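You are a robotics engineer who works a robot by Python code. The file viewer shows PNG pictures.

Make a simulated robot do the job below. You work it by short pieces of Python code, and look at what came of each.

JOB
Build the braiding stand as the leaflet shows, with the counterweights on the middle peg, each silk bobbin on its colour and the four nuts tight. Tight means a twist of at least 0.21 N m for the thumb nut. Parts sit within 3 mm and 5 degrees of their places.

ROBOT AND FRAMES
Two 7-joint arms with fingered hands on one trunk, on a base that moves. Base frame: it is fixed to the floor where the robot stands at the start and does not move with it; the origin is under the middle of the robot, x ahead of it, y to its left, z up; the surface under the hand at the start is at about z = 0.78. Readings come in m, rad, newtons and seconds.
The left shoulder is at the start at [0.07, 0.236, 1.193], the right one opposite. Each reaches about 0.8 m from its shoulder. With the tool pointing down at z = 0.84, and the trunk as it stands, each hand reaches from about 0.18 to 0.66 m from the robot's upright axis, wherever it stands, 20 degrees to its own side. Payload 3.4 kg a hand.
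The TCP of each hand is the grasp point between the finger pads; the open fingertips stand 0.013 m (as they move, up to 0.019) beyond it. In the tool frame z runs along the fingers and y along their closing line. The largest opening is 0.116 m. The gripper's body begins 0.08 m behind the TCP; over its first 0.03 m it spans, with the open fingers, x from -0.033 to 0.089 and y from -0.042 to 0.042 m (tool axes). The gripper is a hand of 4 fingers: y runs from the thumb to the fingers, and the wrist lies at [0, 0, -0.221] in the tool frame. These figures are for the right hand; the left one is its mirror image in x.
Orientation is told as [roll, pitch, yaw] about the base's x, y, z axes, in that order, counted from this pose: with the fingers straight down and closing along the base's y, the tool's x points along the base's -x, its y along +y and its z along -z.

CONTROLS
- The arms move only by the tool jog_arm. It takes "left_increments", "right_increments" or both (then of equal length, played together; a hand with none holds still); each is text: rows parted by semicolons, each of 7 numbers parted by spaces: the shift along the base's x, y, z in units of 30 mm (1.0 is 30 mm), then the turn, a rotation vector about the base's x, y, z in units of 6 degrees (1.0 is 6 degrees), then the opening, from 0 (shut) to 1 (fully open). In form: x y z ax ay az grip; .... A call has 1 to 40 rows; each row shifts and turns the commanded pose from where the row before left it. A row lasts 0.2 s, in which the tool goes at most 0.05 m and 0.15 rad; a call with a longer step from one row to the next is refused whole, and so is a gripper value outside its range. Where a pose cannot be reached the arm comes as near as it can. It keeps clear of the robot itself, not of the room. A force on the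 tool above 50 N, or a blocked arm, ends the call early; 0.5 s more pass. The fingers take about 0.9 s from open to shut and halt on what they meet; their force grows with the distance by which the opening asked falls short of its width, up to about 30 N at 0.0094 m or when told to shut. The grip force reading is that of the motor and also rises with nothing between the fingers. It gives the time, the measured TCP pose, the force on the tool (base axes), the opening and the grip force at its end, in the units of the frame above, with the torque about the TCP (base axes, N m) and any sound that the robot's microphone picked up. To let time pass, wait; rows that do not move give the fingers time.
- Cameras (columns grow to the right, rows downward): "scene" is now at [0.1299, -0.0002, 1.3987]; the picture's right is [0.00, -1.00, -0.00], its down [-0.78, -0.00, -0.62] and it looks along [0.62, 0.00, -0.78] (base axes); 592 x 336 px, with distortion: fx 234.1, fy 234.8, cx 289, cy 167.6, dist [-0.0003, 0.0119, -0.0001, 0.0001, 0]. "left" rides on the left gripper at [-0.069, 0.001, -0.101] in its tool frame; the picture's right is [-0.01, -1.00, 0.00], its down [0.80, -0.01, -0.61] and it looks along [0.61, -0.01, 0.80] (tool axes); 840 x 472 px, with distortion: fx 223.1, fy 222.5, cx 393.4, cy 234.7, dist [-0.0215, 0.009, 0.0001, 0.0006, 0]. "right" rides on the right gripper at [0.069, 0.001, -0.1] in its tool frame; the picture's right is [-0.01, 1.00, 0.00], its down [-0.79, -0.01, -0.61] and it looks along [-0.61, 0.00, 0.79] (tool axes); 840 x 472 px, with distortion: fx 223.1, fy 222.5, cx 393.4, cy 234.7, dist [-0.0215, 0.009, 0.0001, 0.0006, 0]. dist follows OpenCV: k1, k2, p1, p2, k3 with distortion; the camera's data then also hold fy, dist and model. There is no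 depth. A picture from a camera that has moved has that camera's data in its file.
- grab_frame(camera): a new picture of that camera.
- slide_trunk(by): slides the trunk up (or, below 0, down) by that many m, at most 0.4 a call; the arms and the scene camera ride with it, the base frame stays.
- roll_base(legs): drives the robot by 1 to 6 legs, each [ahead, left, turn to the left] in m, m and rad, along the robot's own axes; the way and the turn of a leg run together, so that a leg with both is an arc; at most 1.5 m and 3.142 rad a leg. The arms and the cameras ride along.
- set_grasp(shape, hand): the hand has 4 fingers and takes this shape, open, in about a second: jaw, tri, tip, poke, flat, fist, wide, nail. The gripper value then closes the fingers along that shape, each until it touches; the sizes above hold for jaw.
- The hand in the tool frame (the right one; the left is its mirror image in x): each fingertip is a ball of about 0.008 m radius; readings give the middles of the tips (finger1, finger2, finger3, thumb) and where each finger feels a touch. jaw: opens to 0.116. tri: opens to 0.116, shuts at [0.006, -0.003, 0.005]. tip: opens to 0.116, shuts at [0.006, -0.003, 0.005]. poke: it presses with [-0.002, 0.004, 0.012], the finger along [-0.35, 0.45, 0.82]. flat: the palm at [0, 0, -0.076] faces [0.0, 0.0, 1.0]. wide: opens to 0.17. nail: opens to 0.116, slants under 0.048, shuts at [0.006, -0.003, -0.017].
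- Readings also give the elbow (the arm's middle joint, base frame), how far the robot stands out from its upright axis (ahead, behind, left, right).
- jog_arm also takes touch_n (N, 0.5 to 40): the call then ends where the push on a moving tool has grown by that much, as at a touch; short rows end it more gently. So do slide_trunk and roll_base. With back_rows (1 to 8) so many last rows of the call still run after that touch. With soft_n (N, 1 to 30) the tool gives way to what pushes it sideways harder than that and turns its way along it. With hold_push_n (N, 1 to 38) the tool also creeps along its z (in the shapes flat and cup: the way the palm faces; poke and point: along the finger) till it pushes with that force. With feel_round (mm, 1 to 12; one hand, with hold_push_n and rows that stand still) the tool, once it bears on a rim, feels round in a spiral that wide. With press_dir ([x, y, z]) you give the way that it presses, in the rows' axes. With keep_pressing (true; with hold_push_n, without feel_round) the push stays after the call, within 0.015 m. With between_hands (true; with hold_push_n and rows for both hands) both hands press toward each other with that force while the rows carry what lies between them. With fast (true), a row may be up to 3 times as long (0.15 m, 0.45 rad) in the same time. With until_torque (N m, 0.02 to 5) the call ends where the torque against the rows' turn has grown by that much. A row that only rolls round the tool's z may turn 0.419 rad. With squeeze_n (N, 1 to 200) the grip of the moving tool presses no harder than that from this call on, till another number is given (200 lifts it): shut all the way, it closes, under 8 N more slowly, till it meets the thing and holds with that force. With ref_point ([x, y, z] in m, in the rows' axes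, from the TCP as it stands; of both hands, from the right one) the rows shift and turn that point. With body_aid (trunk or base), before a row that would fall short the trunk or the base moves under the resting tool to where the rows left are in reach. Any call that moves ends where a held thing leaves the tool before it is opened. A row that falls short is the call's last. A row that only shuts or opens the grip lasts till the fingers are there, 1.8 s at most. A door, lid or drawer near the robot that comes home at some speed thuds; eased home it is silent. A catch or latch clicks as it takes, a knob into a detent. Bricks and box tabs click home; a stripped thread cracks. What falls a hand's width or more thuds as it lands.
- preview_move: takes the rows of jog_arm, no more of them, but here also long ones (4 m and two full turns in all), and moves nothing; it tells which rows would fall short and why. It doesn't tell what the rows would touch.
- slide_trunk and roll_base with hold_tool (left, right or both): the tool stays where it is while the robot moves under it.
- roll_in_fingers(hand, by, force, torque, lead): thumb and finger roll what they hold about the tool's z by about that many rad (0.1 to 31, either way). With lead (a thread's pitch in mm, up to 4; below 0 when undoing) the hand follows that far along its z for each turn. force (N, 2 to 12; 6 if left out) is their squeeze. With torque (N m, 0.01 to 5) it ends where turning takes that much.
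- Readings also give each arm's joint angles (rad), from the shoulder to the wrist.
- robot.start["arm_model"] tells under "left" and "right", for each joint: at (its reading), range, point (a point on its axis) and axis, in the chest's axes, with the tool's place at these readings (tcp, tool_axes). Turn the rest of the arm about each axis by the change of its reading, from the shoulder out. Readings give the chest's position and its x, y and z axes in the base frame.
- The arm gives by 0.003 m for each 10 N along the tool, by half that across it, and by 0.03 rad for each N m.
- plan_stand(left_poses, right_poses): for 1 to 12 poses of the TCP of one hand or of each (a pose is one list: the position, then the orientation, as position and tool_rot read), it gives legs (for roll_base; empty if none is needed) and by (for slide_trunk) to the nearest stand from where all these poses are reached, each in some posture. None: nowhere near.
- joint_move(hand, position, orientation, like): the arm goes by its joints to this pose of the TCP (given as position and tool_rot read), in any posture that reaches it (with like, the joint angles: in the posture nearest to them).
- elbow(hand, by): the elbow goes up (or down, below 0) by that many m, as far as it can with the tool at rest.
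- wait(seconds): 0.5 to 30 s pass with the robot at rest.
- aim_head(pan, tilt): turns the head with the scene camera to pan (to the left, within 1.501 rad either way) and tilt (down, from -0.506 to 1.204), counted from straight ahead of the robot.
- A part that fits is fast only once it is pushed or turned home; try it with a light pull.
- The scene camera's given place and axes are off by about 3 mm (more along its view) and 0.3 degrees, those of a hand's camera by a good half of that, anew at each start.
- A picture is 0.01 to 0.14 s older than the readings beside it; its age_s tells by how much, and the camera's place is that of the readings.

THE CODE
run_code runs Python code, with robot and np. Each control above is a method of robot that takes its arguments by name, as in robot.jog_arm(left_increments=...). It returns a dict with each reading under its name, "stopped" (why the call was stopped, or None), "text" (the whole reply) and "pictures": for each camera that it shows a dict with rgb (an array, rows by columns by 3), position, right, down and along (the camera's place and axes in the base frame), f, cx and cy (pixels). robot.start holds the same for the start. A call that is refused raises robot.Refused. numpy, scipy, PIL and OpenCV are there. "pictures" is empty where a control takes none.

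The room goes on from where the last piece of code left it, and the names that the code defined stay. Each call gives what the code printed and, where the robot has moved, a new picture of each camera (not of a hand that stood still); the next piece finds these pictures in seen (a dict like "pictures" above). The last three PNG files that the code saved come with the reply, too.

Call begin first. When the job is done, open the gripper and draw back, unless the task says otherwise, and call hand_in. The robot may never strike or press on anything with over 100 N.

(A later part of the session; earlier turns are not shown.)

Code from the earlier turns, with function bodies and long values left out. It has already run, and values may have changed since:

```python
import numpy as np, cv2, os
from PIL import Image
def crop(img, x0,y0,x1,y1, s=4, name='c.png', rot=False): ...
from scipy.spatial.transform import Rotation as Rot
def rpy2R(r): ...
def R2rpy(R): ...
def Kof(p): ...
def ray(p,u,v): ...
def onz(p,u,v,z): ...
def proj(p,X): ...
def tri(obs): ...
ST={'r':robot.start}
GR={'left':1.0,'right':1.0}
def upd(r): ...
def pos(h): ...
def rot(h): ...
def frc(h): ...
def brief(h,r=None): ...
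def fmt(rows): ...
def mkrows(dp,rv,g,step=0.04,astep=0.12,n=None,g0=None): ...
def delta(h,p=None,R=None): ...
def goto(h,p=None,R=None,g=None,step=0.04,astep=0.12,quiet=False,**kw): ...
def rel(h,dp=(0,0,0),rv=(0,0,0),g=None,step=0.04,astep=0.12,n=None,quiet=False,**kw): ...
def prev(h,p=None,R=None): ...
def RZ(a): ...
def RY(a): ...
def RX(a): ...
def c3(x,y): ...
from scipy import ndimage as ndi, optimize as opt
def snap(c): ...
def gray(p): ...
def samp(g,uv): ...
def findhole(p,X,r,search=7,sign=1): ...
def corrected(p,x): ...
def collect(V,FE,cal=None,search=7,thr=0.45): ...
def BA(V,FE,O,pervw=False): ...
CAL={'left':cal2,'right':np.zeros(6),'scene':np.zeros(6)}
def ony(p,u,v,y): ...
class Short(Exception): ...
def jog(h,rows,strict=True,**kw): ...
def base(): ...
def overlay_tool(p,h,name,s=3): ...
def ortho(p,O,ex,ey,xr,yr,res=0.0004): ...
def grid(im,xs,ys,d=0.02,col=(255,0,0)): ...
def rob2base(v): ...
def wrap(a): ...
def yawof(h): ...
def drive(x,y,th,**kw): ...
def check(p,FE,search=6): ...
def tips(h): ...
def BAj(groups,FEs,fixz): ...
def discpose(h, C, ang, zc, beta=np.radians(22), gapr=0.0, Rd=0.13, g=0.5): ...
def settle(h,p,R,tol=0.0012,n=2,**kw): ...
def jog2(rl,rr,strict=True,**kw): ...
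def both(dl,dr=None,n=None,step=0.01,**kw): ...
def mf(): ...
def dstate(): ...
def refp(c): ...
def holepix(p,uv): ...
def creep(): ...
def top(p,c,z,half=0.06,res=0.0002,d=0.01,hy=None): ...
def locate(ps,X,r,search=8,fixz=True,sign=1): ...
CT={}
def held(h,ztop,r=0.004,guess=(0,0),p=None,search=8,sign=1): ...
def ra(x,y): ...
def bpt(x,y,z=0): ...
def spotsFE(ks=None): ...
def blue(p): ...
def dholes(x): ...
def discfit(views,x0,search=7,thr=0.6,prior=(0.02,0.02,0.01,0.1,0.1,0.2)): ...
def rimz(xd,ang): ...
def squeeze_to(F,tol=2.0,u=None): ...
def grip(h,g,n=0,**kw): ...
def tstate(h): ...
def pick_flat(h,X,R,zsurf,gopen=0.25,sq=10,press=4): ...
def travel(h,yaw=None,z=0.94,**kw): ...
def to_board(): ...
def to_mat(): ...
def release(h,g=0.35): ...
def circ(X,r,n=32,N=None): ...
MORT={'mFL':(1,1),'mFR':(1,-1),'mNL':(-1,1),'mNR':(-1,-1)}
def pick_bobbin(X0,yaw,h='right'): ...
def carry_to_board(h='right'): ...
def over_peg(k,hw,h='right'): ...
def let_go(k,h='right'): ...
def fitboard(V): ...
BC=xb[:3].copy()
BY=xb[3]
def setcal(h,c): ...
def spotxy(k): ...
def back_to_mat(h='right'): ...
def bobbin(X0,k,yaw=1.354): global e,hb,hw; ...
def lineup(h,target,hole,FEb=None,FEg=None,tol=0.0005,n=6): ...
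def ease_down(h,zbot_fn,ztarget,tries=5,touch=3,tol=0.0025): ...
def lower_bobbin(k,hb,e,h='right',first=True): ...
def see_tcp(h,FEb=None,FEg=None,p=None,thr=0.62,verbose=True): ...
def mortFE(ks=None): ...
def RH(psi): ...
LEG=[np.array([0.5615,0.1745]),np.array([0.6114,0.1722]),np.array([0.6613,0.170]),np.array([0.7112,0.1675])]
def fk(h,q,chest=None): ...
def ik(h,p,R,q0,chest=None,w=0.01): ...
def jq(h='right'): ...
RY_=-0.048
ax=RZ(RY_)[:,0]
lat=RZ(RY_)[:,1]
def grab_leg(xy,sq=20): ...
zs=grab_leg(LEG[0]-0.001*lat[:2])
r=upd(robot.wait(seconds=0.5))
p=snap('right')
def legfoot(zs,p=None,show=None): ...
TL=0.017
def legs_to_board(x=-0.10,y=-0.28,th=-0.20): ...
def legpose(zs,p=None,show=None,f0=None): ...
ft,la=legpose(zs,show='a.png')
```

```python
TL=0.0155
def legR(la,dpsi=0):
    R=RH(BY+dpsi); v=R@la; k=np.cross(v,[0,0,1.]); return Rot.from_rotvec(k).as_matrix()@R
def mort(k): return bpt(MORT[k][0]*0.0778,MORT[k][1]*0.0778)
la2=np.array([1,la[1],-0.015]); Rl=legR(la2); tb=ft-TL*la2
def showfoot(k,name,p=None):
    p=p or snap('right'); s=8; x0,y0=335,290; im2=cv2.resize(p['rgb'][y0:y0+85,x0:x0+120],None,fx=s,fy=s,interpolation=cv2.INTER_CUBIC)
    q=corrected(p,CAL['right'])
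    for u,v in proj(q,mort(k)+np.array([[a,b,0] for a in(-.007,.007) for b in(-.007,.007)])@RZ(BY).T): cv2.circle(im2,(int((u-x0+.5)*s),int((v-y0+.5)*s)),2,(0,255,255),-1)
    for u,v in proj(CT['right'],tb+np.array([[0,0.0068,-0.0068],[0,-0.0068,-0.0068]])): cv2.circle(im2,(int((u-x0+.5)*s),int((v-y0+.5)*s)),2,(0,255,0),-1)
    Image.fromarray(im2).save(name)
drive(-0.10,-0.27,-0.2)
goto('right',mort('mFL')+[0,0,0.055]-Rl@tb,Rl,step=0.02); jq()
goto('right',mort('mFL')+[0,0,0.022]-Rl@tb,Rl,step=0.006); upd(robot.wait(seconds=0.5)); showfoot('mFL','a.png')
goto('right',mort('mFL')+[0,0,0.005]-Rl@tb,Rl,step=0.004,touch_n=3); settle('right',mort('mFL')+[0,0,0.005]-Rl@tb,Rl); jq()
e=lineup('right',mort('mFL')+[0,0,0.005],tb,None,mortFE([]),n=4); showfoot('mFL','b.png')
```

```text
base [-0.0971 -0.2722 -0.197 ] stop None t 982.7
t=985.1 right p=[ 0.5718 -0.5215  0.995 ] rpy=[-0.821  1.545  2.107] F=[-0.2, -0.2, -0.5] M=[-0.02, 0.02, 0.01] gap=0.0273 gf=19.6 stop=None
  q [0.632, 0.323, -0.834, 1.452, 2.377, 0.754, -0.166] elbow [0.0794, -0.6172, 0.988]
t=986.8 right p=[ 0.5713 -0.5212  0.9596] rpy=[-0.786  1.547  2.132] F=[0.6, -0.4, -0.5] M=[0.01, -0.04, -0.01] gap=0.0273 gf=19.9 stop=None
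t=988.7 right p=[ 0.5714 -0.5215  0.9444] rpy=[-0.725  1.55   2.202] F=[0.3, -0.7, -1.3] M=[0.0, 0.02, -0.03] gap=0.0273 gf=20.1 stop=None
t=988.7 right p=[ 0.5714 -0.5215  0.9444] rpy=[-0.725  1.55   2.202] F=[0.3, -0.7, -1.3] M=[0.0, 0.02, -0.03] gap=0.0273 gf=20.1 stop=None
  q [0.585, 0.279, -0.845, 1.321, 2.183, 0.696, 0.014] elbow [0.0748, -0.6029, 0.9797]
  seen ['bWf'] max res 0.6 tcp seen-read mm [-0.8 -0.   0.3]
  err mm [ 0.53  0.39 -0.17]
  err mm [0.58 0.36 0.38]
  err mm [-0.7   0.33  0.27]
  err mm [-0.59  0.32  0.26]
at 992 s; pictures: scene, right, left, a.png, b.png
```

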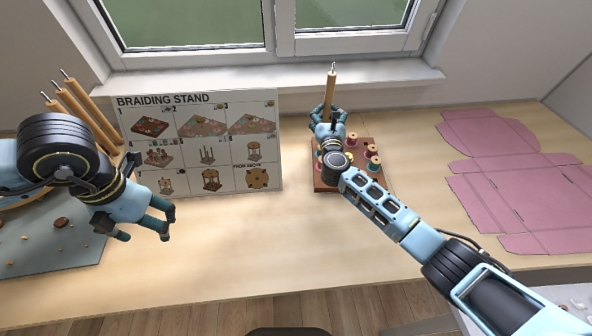

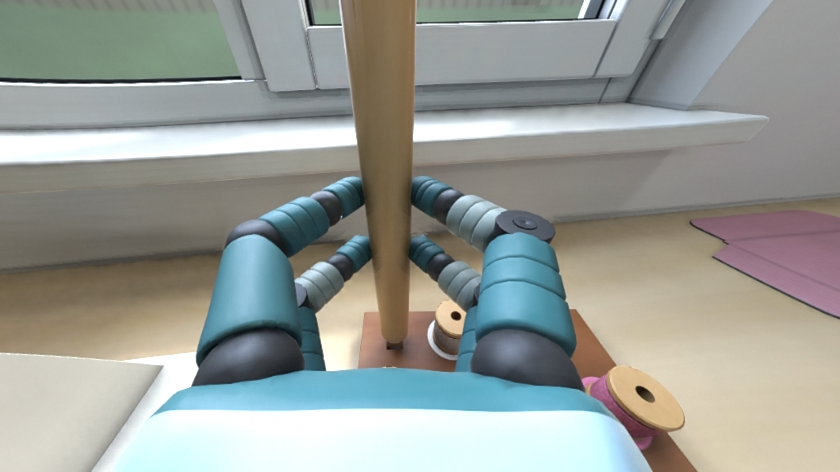

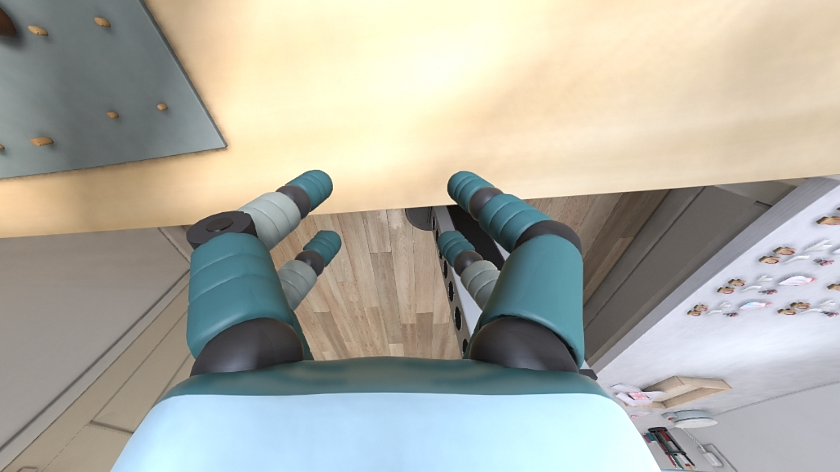

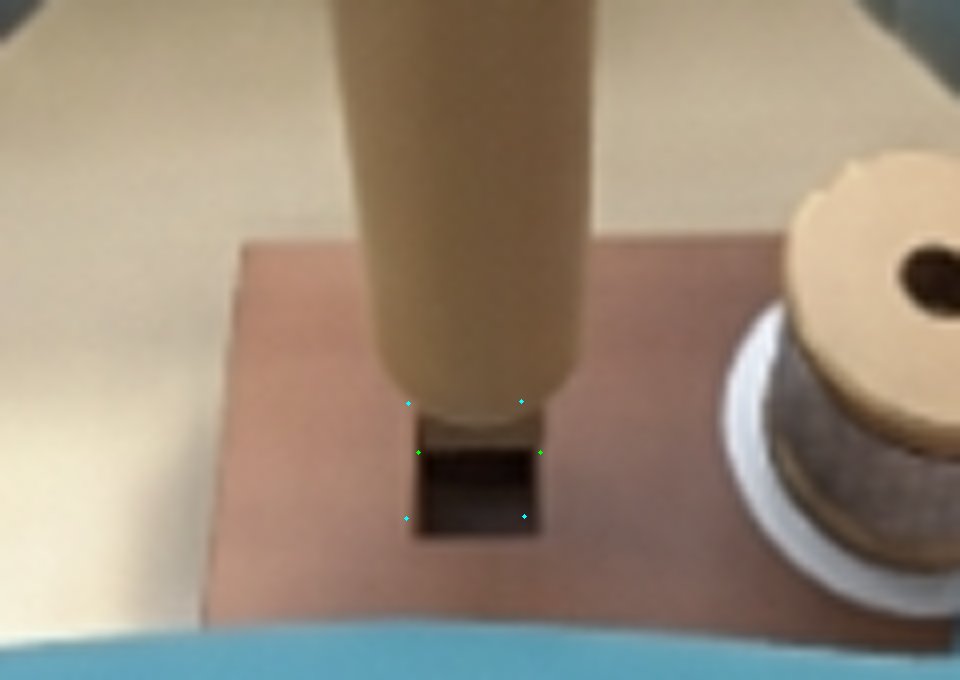

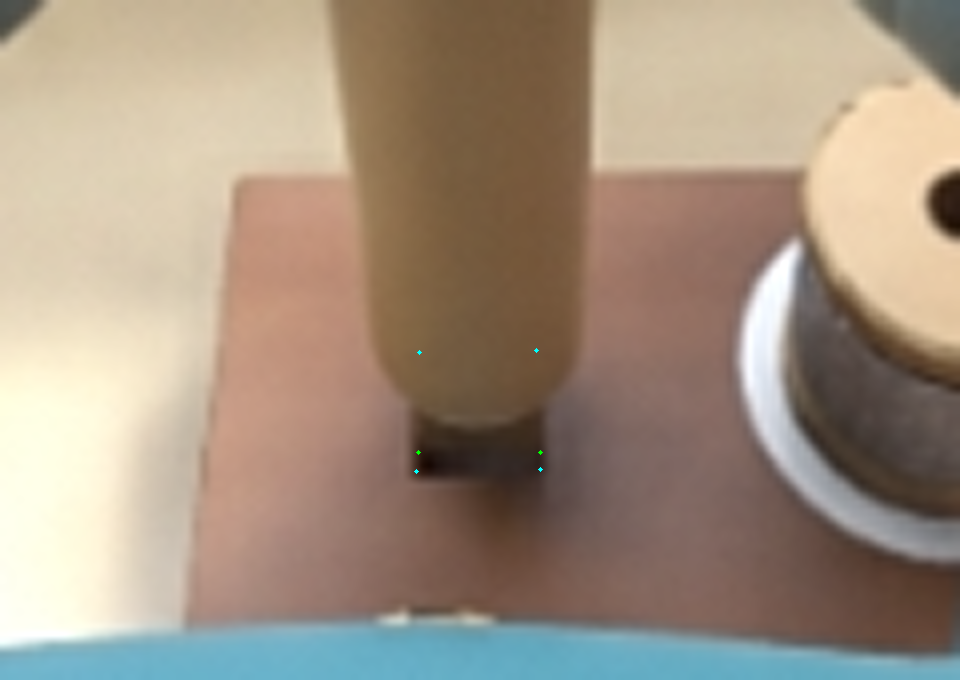

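```python
r=rel('right',[-0.0003,0.0002,-0.026],step=0.001,touch_n=4); tstate('right')
zf=lambda:(pos('right')+rot('right')@ft)[2]
print('shoulder z',zf()); showfoot('mFL','a.png'); print([l for l in r['text'].split('\n') if 'sound' in l or 'click' in l])
```

```text
t=997.4 right p=[ 0.5709 -0.5192  0.9239] rpy=[-0.994  1.553  1.932] F=[-0.1, -0.1, 0.9] M=[0.04, -0.02, 0.04] gap=0.0273 gf=20.3 stop=stopped in row 27 (right hand): the force on the tool changed by as much as was asked; the commanded pose now lies on the row's line, as far along as the tool got
  gap 0.0273 gf 20.3 tips [[19.1, 15.9, 3.5], [-19.2, 15.4, 1.5], [-18.1, -17.8, 3.1], [18.9, -19.3, 2.9]] touch [[17.5, 10.5, 2.9], [-19.6, 10.8, 3.3], [-18.0, -12.2, 2.5], [19.1, -13.0, 2.7]]
shoulder z 0.8082426222459923
[]
at 997 s; pictures: scene, right, a.png
```

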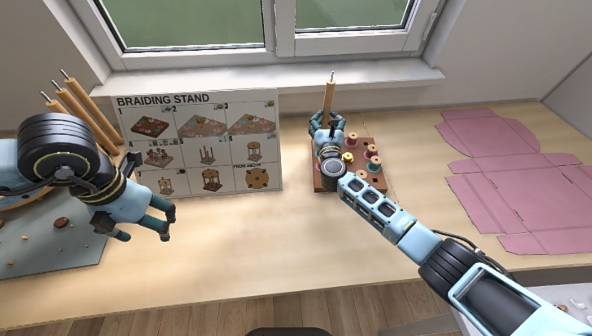

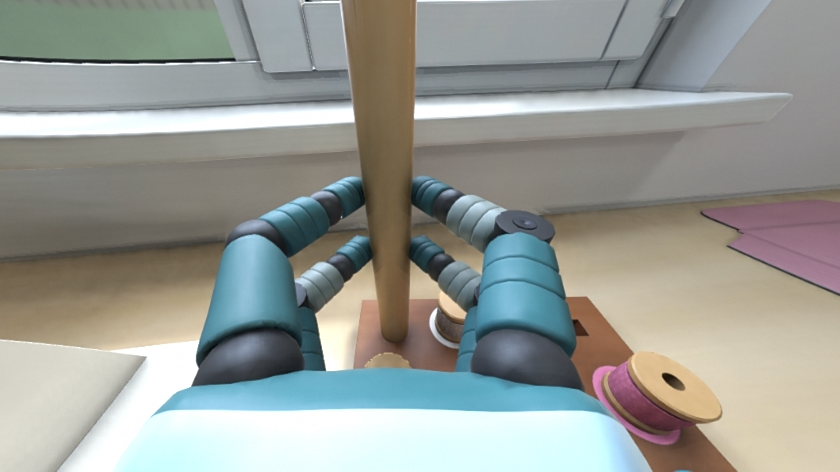

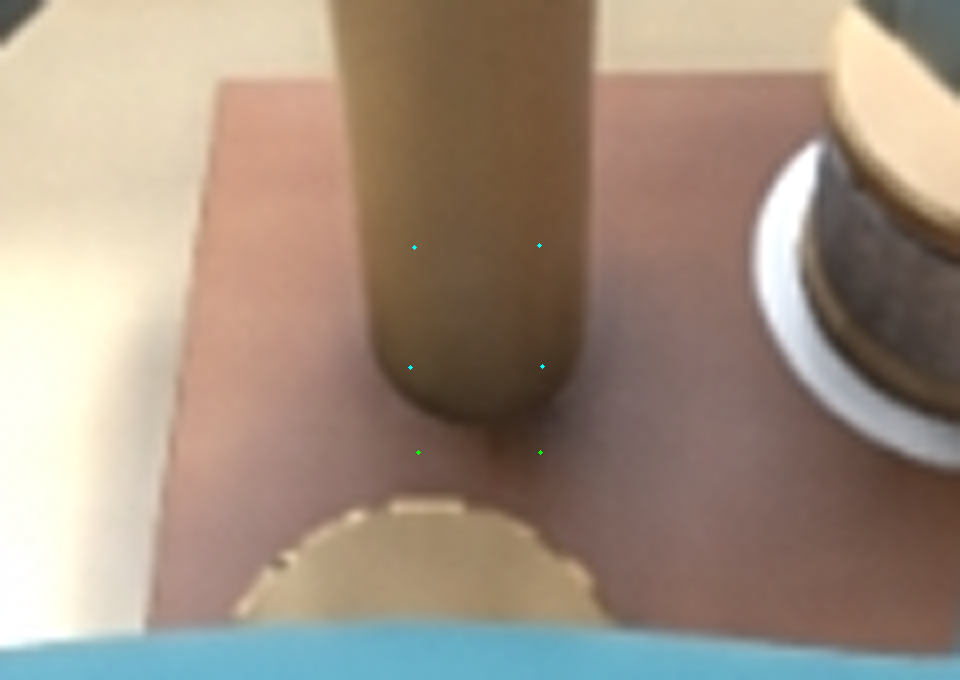

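```python
def snd(r): 
    s=[l for l in r['text'].split('\n') if any(w in l.lower() for w in('sound','click','thud','crack','heard'))]
    if s: print('SOUND',s)
r=rel('right',[0,0,-0.006],step=0.0007,touch_n=12); snd(r); print('shoulder z',zf()); tstate('right')
r=rel('right',[0,0,0.006],step=0.001,touch_n=4); snd(r); print('shoulder z',zf())
r=upd(robot.wait(seconds=0.5)); print(r['right_mean force'])
r=rel('right',[0,0,-0.012],step=0.001,touch_n=8); snd(r); print('shoulder z',zf())
```

```text
t=999.9 right p=[ 0.571  -0.5202  0.9237] rpy=[-1.256  1.554  1.67 ] F=[-0.7, 0.3, 4.2] M=[0.01, 0.03, 0.01] gap=0.0273 gf=20.1 stop=stopped in row 9 (right hand): the force on the tool changed by as much as was asked; the commanded pose now lies on the row's line, as far along as the tool got
shoulder z 0.808067607969637
  gap 0.0273 gf 20.1 tips [[19.1, 15.9, 3.5], [-19.2, 15.4, 1.5], [-18.1, -17.8, 3.1], [18.9, -19.3, 2.9]] touch [[17.7, 11.4, 2.6], [-19.4, 10.9, 2.7], [-18.1, -13.1, 3.3], [19.2, -12.9, 1.8]]
t=1001.5 right p=[ 0.5723 -0.5195  0.9272] rpy=[-0.819  1.549  2.107] F=[0.0, 0.1, -0.1] M=[0.01, 0.03, 0.02] gap=0.0273 gf=19.6 stop=None
shoulder z 0.8115184798038746
[0.06, -0.03, -0.91]
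t=1004.5 right p=[ 0.5724 -0.5197  0.9226] rpy=[-0.827  1.549  2.1  ] F=[0.0, 0.6, 3.4] M=[0.01, 0.06, -0.02] gap=0.0273 gf=19.7 stop=stopped in row 10 (right hand): the force on the tool changed by as much as was asked; the commanded pose now lies on the row's line, as far along as the tool got
shoulder z 0.8069191551737173
at 1005 s; pictures: scene, right
```

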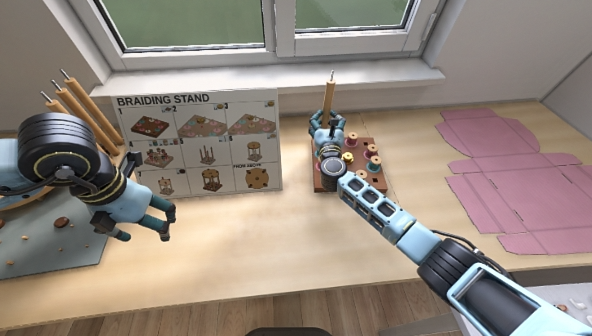

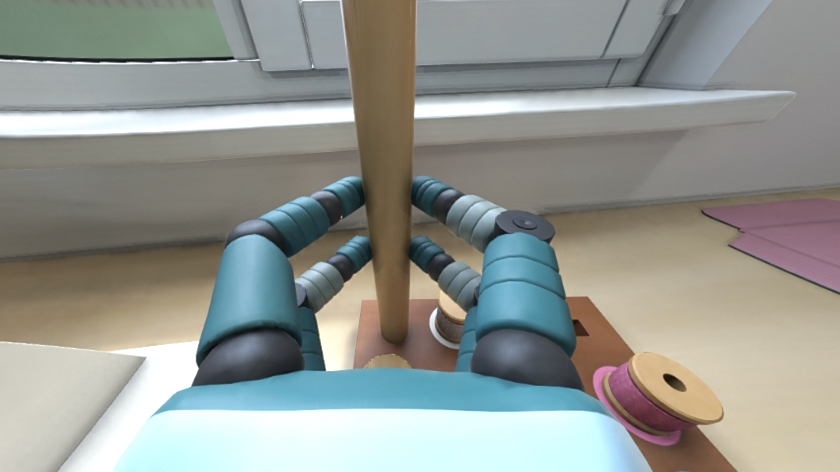

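```python
def leave_leg():
    h='right'
    jog(h,mkrows([0,0,0.001],[0,0,0],0.45,n=5,g0=0.2)+[[0,0,0,0,0,0,0.45]]*3,strict=False); brief(h)
    if ST['r']['right_finger_gap']<0.045: release(h,0.45)
    rel(h,-0.07*RZ(BY)[:,0],step=0.008,quiet=True); upd(robot.wait(seconds=0.5))
    return snap(h)
p=leave_leg()
a,xs,ys=ortho(p,np.r_[mort('mFL')[:2],0],-RZ(BY)[:,1],[0,0,-1],(-0.04,0.04),(-1.04,-0.78),0.0003); Image.fromarray(grid(a,xs,ys,0.01)).save('a.png')
def legs_to_rack(i):
    goto('right',rob2base([0.55,-0.22,0.97]),RH(base()[2]+0.03),step=0.025,quiet=True)
    b=base(); drive(-0.30,b[1],b[2]); drive(-0.25,0.42,-0.08); drive(-0.11+0.05*i,0.42,-0.08)
    p_=np.r_[LEG[i],0.92]-0.07*ax
    goto('right',p_-0.03*ax,RH(RY_),g=0.5,step=0.02,quiet=True); goto('right',p_,RH(RY_),step=0.01,quiet=True); settle('right',p_,RH(RY_)); jq()
    p=snap('right')
    a,xs,ys=ortho(p,np.r_[LEG[i],0],-RZ(RY_)[:,1],[0,0,-1],(-0.04,0.04),(-1.04,-0.78),0.0003); Image.fromarray(grid(a,xs,ys,0.01)).save('b.png')
legs_to_rack(1)
```

```text
t=1007.9 right p=[ 0.5703 -0.5209  0.9243] rpy=[-0.82   1.55   2.107] F=[0.3, 0.3, 0.3] M=[0.0, 0.0, 0.01] gap=0.0512 gf=0.0 stop=None
base [-0.2999 -0.2677 -0.201 ] stop None t 1015.0
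base [-0.2558  0.415  -0.07  ] stop None t 1019.3
base [-0.0555  0.4175 -0.079 ] stop None t 1021.4
t=1024.3 right p=[0.5418 0.1756 0.9207] rpy=[ 2.     1.568 -1.189] F=[0.2, -0.5, -1.1] M=[0.0, -0.01, -0.07] gap=0.0576 gf=0.1 stop=None
  q [0.264, 0.632, -0.766, 1.717, 2.084, 0.67, 0.15] elbow [0.0655, 0.0266, 0.972]
at 1024 s; pictures: scene, right, left, a.png, b.png
```

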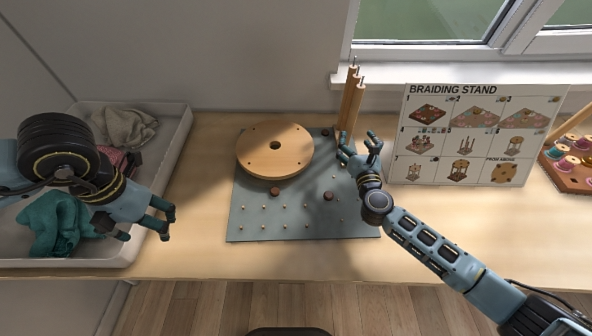

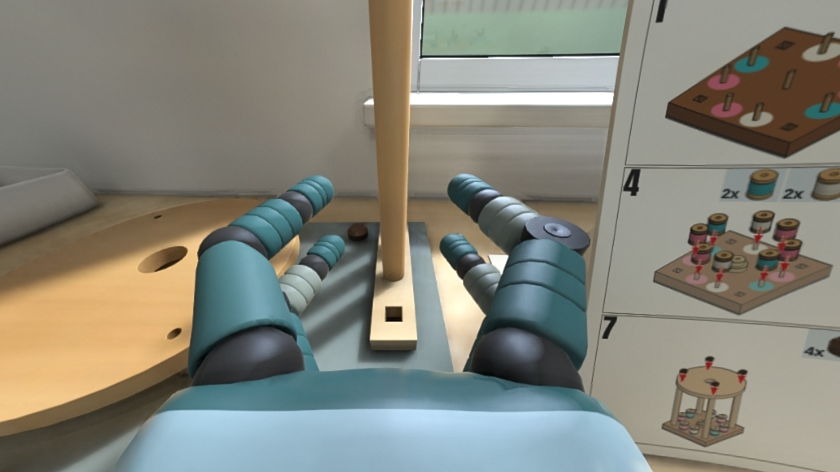

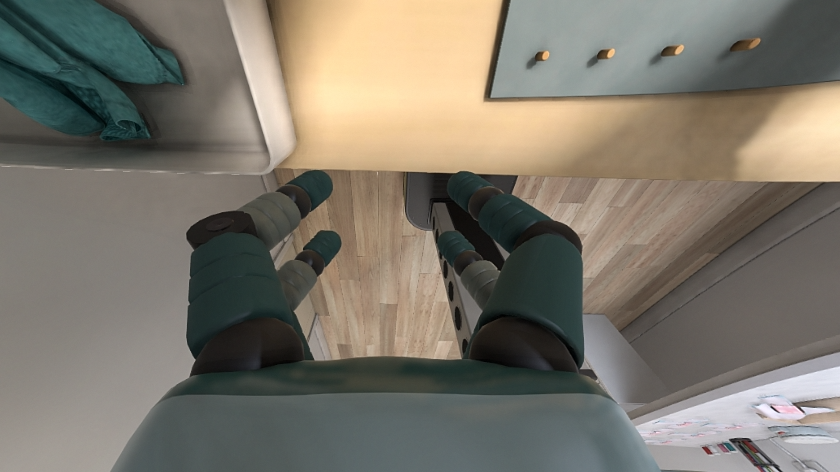

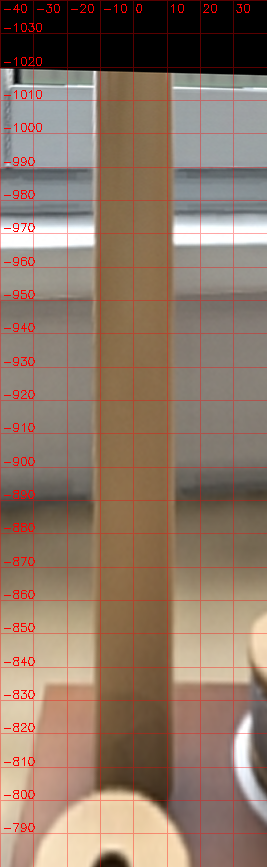

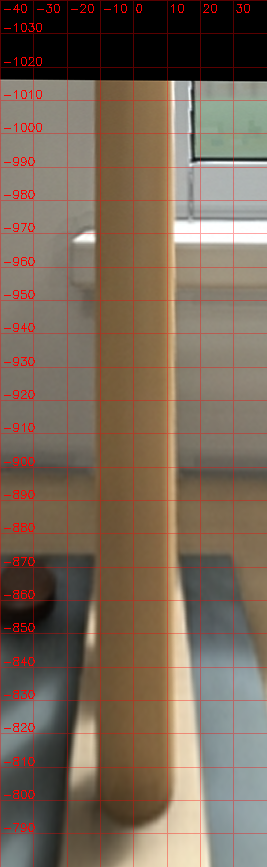

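```python
def take_leg(i,k,stand):
    global zs,ft,la,la2,Rl,tb,e
    zs=grab_leg(LEG[i]-0.0007*lat[:2])
    r=rel('right',[0,0,0.04],step=0.002,touch_n=8)
    if r['stopped']: raise Short('pull')
    rel('right',-0.03*ax+[0,0,0.01],step=0.01,quiet=True)
    goto('right',rob2base([0.58,-0.22,0.99]),step=0.02,quiet=True)
    b=base(); drive(-0.27,b[1],-0.08); drive(-0.31,stand[1],-0.2)
    goto('right',None,RH(BY),quiet=True); upd(robot.wait(seconds=0.5))
    ft,la=legpose(zs,show='a.png'); tstate('right')
    la2=np.array([1,la[1],0.5*(la[2]+(0.003-ft[2])/0.1156)]); Rl=legR(la2); tb=ft-TL*la2
    goto('right',np.r_[(mort(k)-0.14*RZ(BY)[:,0]+np.r_[base()[:2]-stand,0])[:2],0.99] if False else pos('right'),Rl,quiet=True)
    P0=mort(k)+[0,0,0.06]-Rl@tb
    # first shift sideways onto the approach line, then drive and advance along it
    a_=RZ(BY)[:,0]; d=(P0-pos('right'))@a_
    goto('right',P0-d*a_,Rl,step=0.02,quiet=True)
    b=base(); s=min(d,(stand[0]-b[0])/a_[0]); drive(b[0]+s*a_[0],b[1]+s*a_[1],b[2])
    goto('right',P0,Rl,step=0.02); jq()
    goto('right',mort(k)+[0,0,0.022]-Rl@tb,Rl,step=0.006,quiet=True); upd(robot.wait(seconds=0.5)); showfoot(k,'b.png')
    goto('right',mort(k)+[0,0,0.005]-Rl@tb,Rl,step=0.004,touch_n=3,quiet=True); settle('right',mort(k)+[0,0,0.005]-Rl@tb,Rl)
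    e=lineup('right',mort(k)+[0,0,0.005],tb,None,mortFE([]),n=4); showfoot(k,'c.png')
take_leg(1,'mFR',np.array([-0.10,-0.29]))
```

```text
t=1029.4 right p=[0.61   0.1722 0.9197] rpy=[-1.515  1.567  1.581] F=[0.4, -0.9, -1.0] M=[0.01, -0.04, 0.01] gap=0.048 gf=0.1 stop=None
t=1032.6 right p=[0.6101 0.1723 0.9198] rpy=[-1.671  1.568  1.425] F=[0.8, 0.6, 0.5] M=[0.0, -0.01, 0.01] gap=0.0258 gf=20.1 stop=None
  gap 0.0258 gf 20.1 tips [[18.7, 16.3, 2.9], [-19.1, 16.4, 2.0], [-18.5, -17.4, 3.3], [19.2, -18.1, 2.5]] touch [[18.7, 11.2, 1.8], [-18.5, 10.7, 3.6], [-18.6, -12.7, 2.5], [18.9, -12.5, 2.6]]
t=1037.2 right p=[0.6102 0.1726 0.9586] rpy=[ 1.115  1.566 -2.073] F=[0.1, 0.3, -0.7] M=[0.01, 0.08, -0.02] gap=0.0258 gf=20.3 stop=None
base [-0.2695  0.4192 -0.082 ] stop None t 1042.0
base [-0.3072 -0.2853 -0.209 ] stop None t 1046.0
foot [-0.1148  0.002   0.0029] top [-0.0017  0.0056] axis [ 0.9997 -0.0206  0.0153]
  gap 0.0248 gf 20.1 tips [[18.7, 16.3, 2.9], [-19.1, 16.4, 2.0], [-18.5, -17.4, 3.3], [18.3, -18.2, 2.0]] touch [[18.4, 11.2, 2.1], [-18.1, 12.1, 2.1], [-18.4, -11.4, 1.8], [18.9, -12.7, 2.2]]
base [-0.1034 -0.3301 -0.207 ] stop None t 1051.5
t=1053.2 right p=[ 0.5352 -0.6737  0.9971] rpy=[-2.145  1.547  0.78 ] F=[0.2, -0.2, -0.3] M=[0.0, 0.0, -0.02] gap=0.025 gf=19.9 stop=None
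  q [0.545, 0.553, -0.745, 1.58, 2.41, 0.635, -0.098] elbow [0.0333, -0.7283, 0.9906]
t=1057.3 right p=[ 0.5375 -0.6731  0.9439] rpy=[-2.022  1.551  0.901] F=[-1.2, 0.0, -0.6] M=[0.01, 0.02, 0.01] gap=0.025 gf=20.1 stop=None
  seen ['bPf'] max res 0.6 tcp seen-read mm [0.7 0.1 0.1]
  err mm [-0.22  0.44 -0.39]
at 1057 s; pictures: scene, right, left, a.png, b.png, c.png
```

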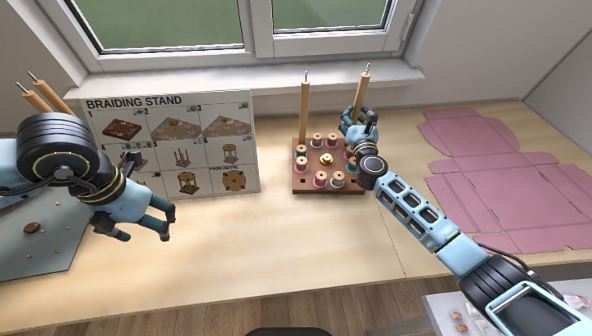

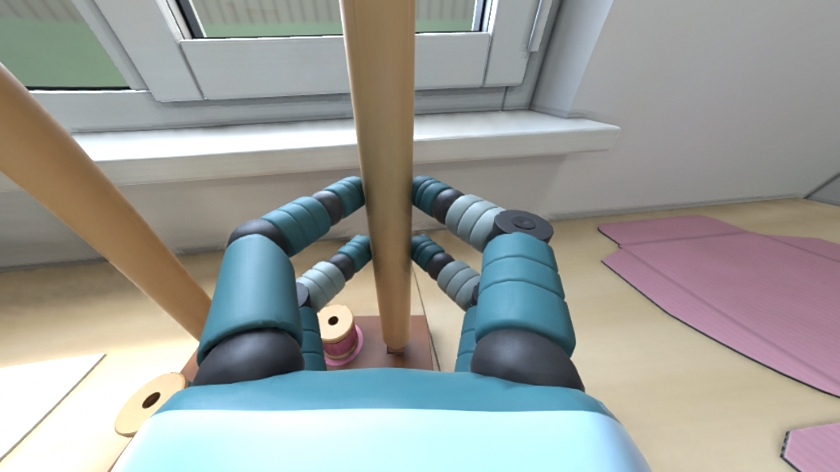

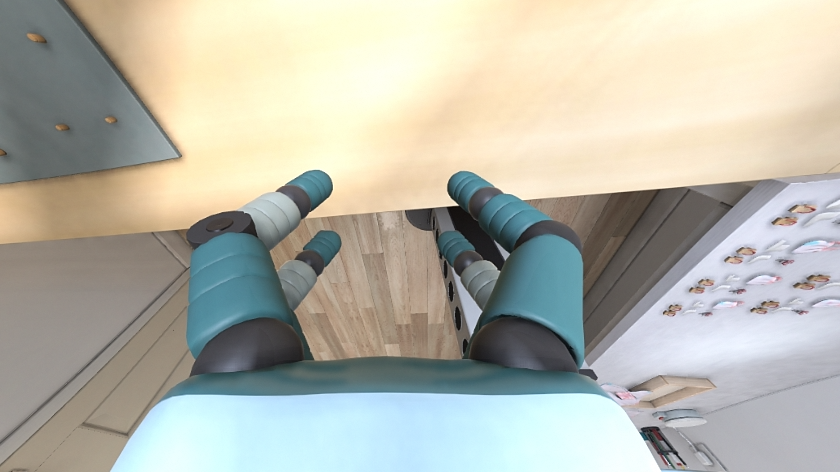

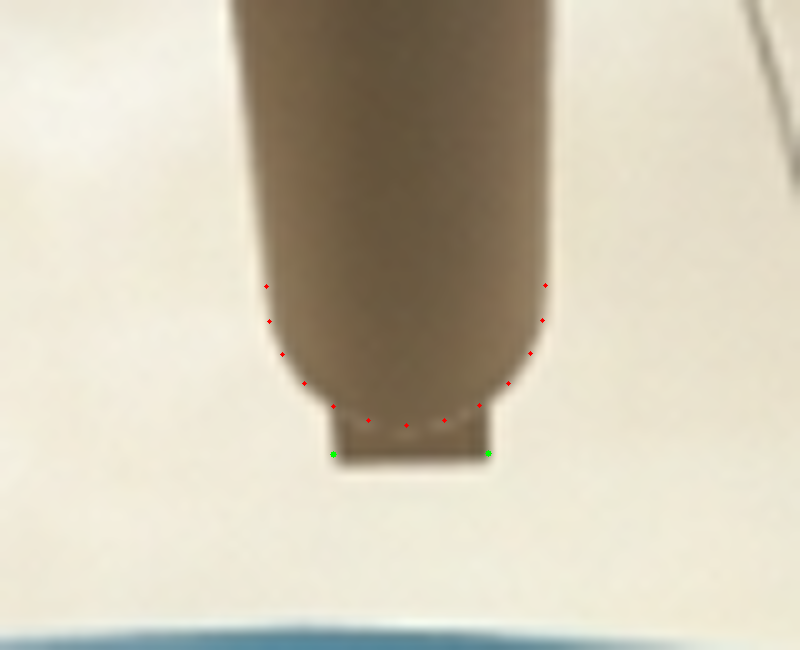

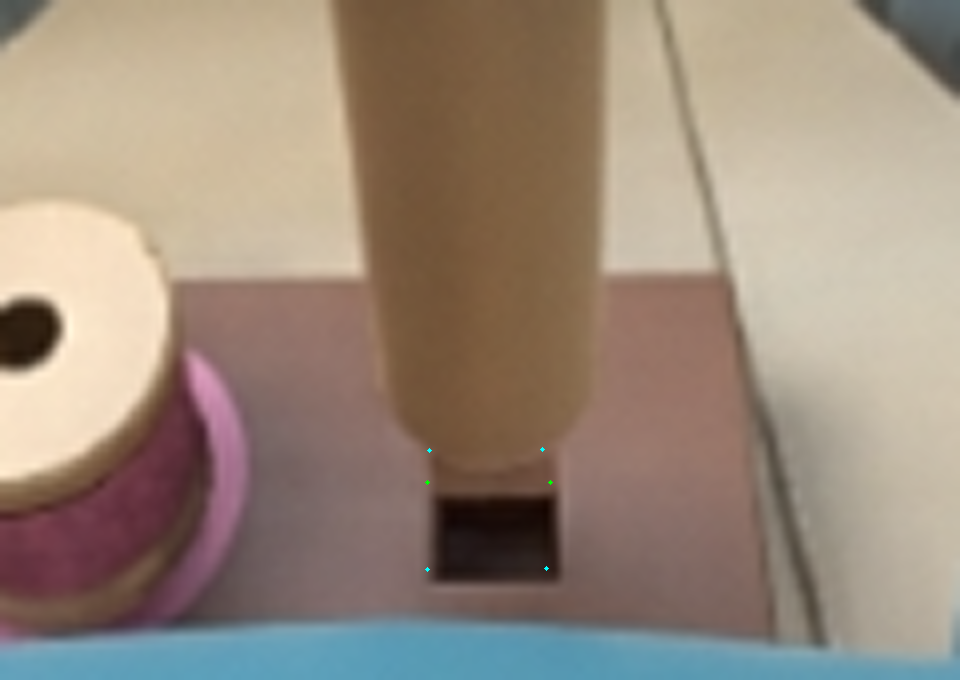

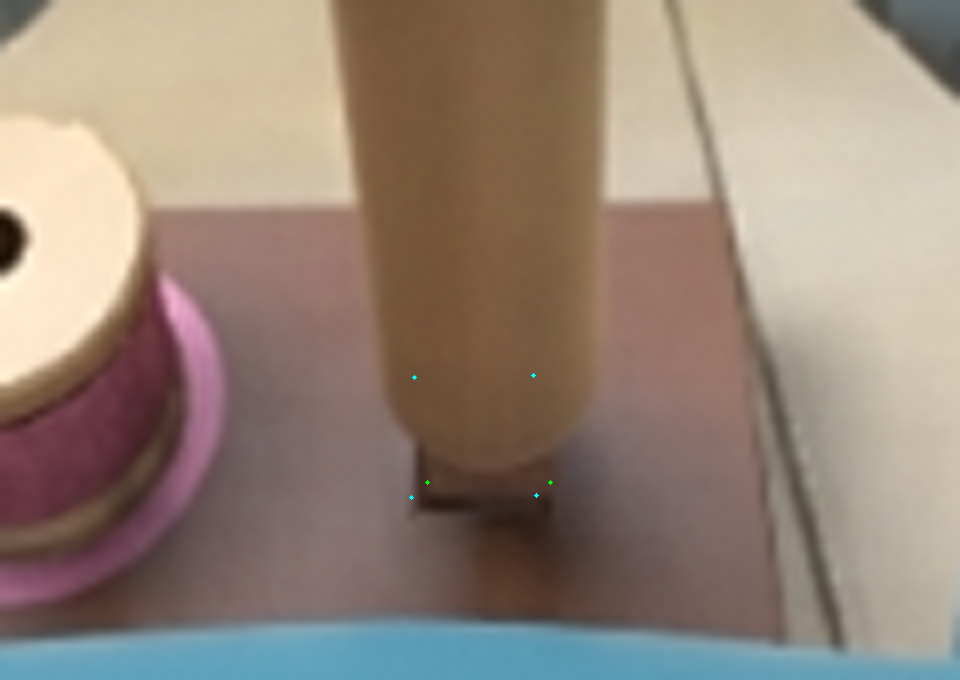

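```python
def seat_leg(k,fwd=0,left=0):
    h='right'; rel(h,RZ(BY)@np.array([fwd,left,0]),quiet=True); upd(robot.wait(seconds=0.5)); showfoot(k,'a.png')
    r=rel(h,[0,0,-0.026],step=0.001,touch_n=4); print('shoulder z',zf())
    if zf()>BC[2]+0.002: showfoot(k,'b.png'); raise Short('leg not seated')
    r=rel(h,[0,0,-0.003],step=0.0007,touch_n=6); print('shoulder z',zf())
    p=leave_leg()
    a,xs,ys=ortho(p,np.r_[mort(k)[:2],0],-RZ(BY)[:,1],[0,0,-1],(-0.04,0.04),(-1.04,-0.78),0.0003); Image.fromarray(grid(a,xs,ys,0.01)).save('b.png')
seat_leg('mFR',0.0005,0.0011)
```

```text
t=1064.3 right p=[ 0.5388 -0.6728  0.9222] rpy=[-2.03   1.549  0.895] F=[-0.1, 0.5, 0.0] M=[0.02, -0.06, 0.02] gap=0.0247 gf=20.0 stop=stopped in row 26 (right hand): the force on the tool changed by as much as was asked; the commanded pose now lies on the row's line, as far along as the tool got
shoulder z 0.8074175309384786
t=1065.9 right p=[ 0.5392 -0.6724  0.9221] rpy=[-2.082  1.551  0.844] F=[0.0, 0.3, 2.8] M=[0.03, -0.06, 0.01] gap=0.0247 gf=19.7 stop=stopped in row 5 (right hand): the force on the tool changed by as much as was asked; the commanded pose now lies on the row's line, as far along as the tool got
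shoulder z 0.8073172641216393
t=1068.8 right p=[ 0.5396 -0.6717  0.9223] rpy=[-2.037  1.55   0.887] F=[0.3, 0.4, -0.5] M=[0.01, 0.03, 0.02] gap=0.0518 gf=0.1 stop=None
at 1072 s; pictures: scene, right, a.png, b.png
```

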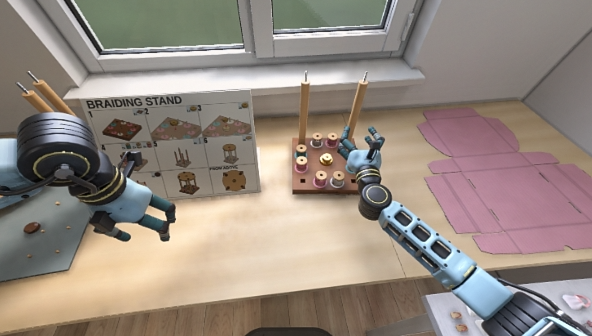

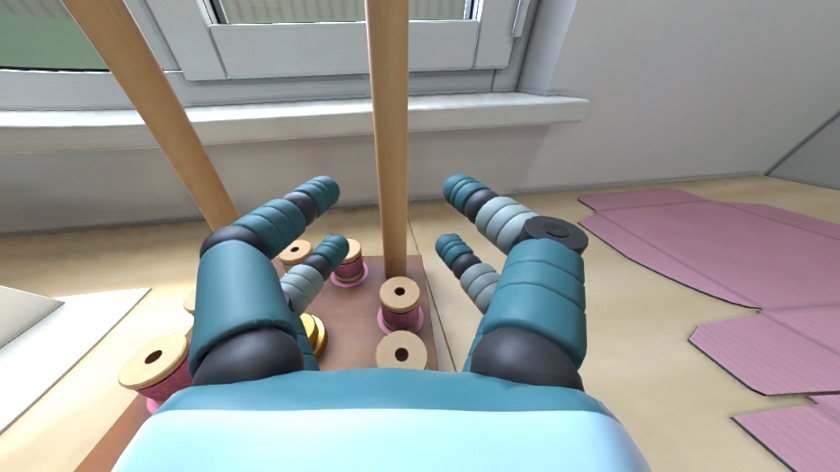

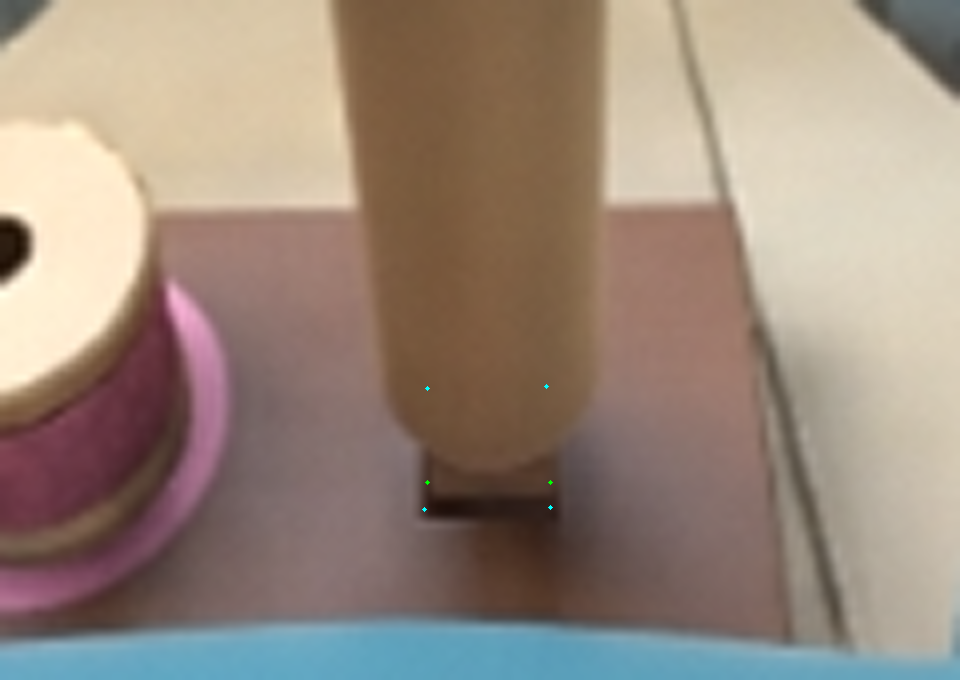

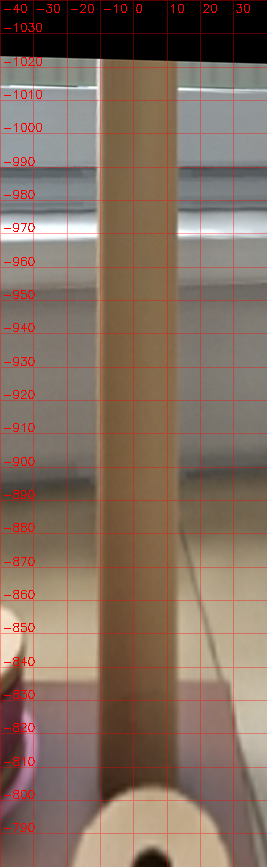

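```python
legs_to_rack(2); os.replace('b.png','r.png')
take_leg(2,'mNR',np.array([-0.24,-0.27]))
```

```text
base [-0.2929 -0.3318 -0.209 ] stop None t 1075.5
base [-0.2482  0.4203 -0.078 ] stop None t 1079.8
base [-0.0102  0.4195 -0.09  ] stop None t 1082.4
t=1086.5 right p=[0.5925 0.1737 0.9202] rpy=[-2.706  1.564  0.388] F=[-0.1, -0.1, -0.1] M=[-0.04, 0.03, 0.02] gap=0.0566 gf=0.1 stop=None
  q [0.257, 0.569, -0.709, 1.669, 2.063, 0.609, 0.127] elbow [0.1052, 0.0406, 0.9632]
t=1091.6 right p=[0.659  0.1683 0.9203] rpy=[ 1.258  1.564 -1.925] F=[-0.3, 0.4, -0.8] M=[-0.06, -0.01, -0.01] gap=0.0478 gf=0.0 stop=None
t=1094.7 right p=[0.6592 0.1685 0.9204] rpy=[ 1.26   1.565 -1.921] F=[-0.2, 0.8, 0.2] M=[0.04, -0.01, -0.02] gap=0.0255 gf=19.8 stop=None
  gap 0.0255 gf 19.8 tips [[18.7, 15.8, 3.3], [-19.5, 15.5, 2.7], [-19.2, -18.0, 2.7], [18.6, -17.9, 3.2]] touch [[19.0, 10.5, 2.2], [-18.5, 10.0, 3.6], [-19.2, -12.5, 3.8], [18.5, -13.1, 1.6]]
t=1099.2 right p=[0.6596 0.1705 0.9603] rpy=[ 1.184  1.564 -1.998] F=[1.2, 0.2, -0.7] M=[-0.01, 0.01, 0.0] gap=0.0255 gf=20.1 stop=None
base [-0.2787  0.4169 -0.082 ] stop None t 1104.4
base [-0.3028 -0.2809 -0.191 ] stop None t 1108.4
foot [-0.1154  0.      0.0027] top [-0.0008  0.0046] axis [ 0.9999 -0.0045  0.0104]
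  gap 0.0256 gf 19.8 tips [[18.7, 15.8, 3.3], [-19.5, 15.5, 2.7], [-19.2, -18.0, 2.7], [18.6, -17.9, 3.2]] touch [[19.4, 11.0, 2.1], [-19.4, 11.0, 2.3], [-19.6, -12.6, 3.0], [17.1, -12.8, 1.9]]
base [-0.24   -0.2931 -0.189 ] stop None t 1112.9
t=1114.5 right p=[ 0.3865 -0.638   0.9994] rpy=[-2.959  1.56  -0.036] F=[-0.4, -0.5, -0.8] M=[0.01, 0.0, 0.01] gap=0.0256 gf=19.9 stop=None
  q [0.485, 0.588, -0.698, 1.639, 2.419, 0.642, -0.134] elbow [-0.1166, -0.6985, 0.9936]
t=1118.1 right p=[ 0.3866 -0.64    0.9434] rpy=[-2.977  1.561 -0.045] F=[0.1, 0.0, -1.6] M=[-0.02, 0.01, 0.01] gap=0.0256 gf=19.8 stop=None
  seen ['bWn'] max res 0.5 tcp seen-read mm [-0.1 -0.   1.3]
  err mm [-0.31  0.99 -0.53]
  err mm [-0.44 -0.31  1.79]
  err mm [-0.4  -0.3   1.72]
at 1120 s; pictures: scene, right, left, a.png, b.png, c.png
```

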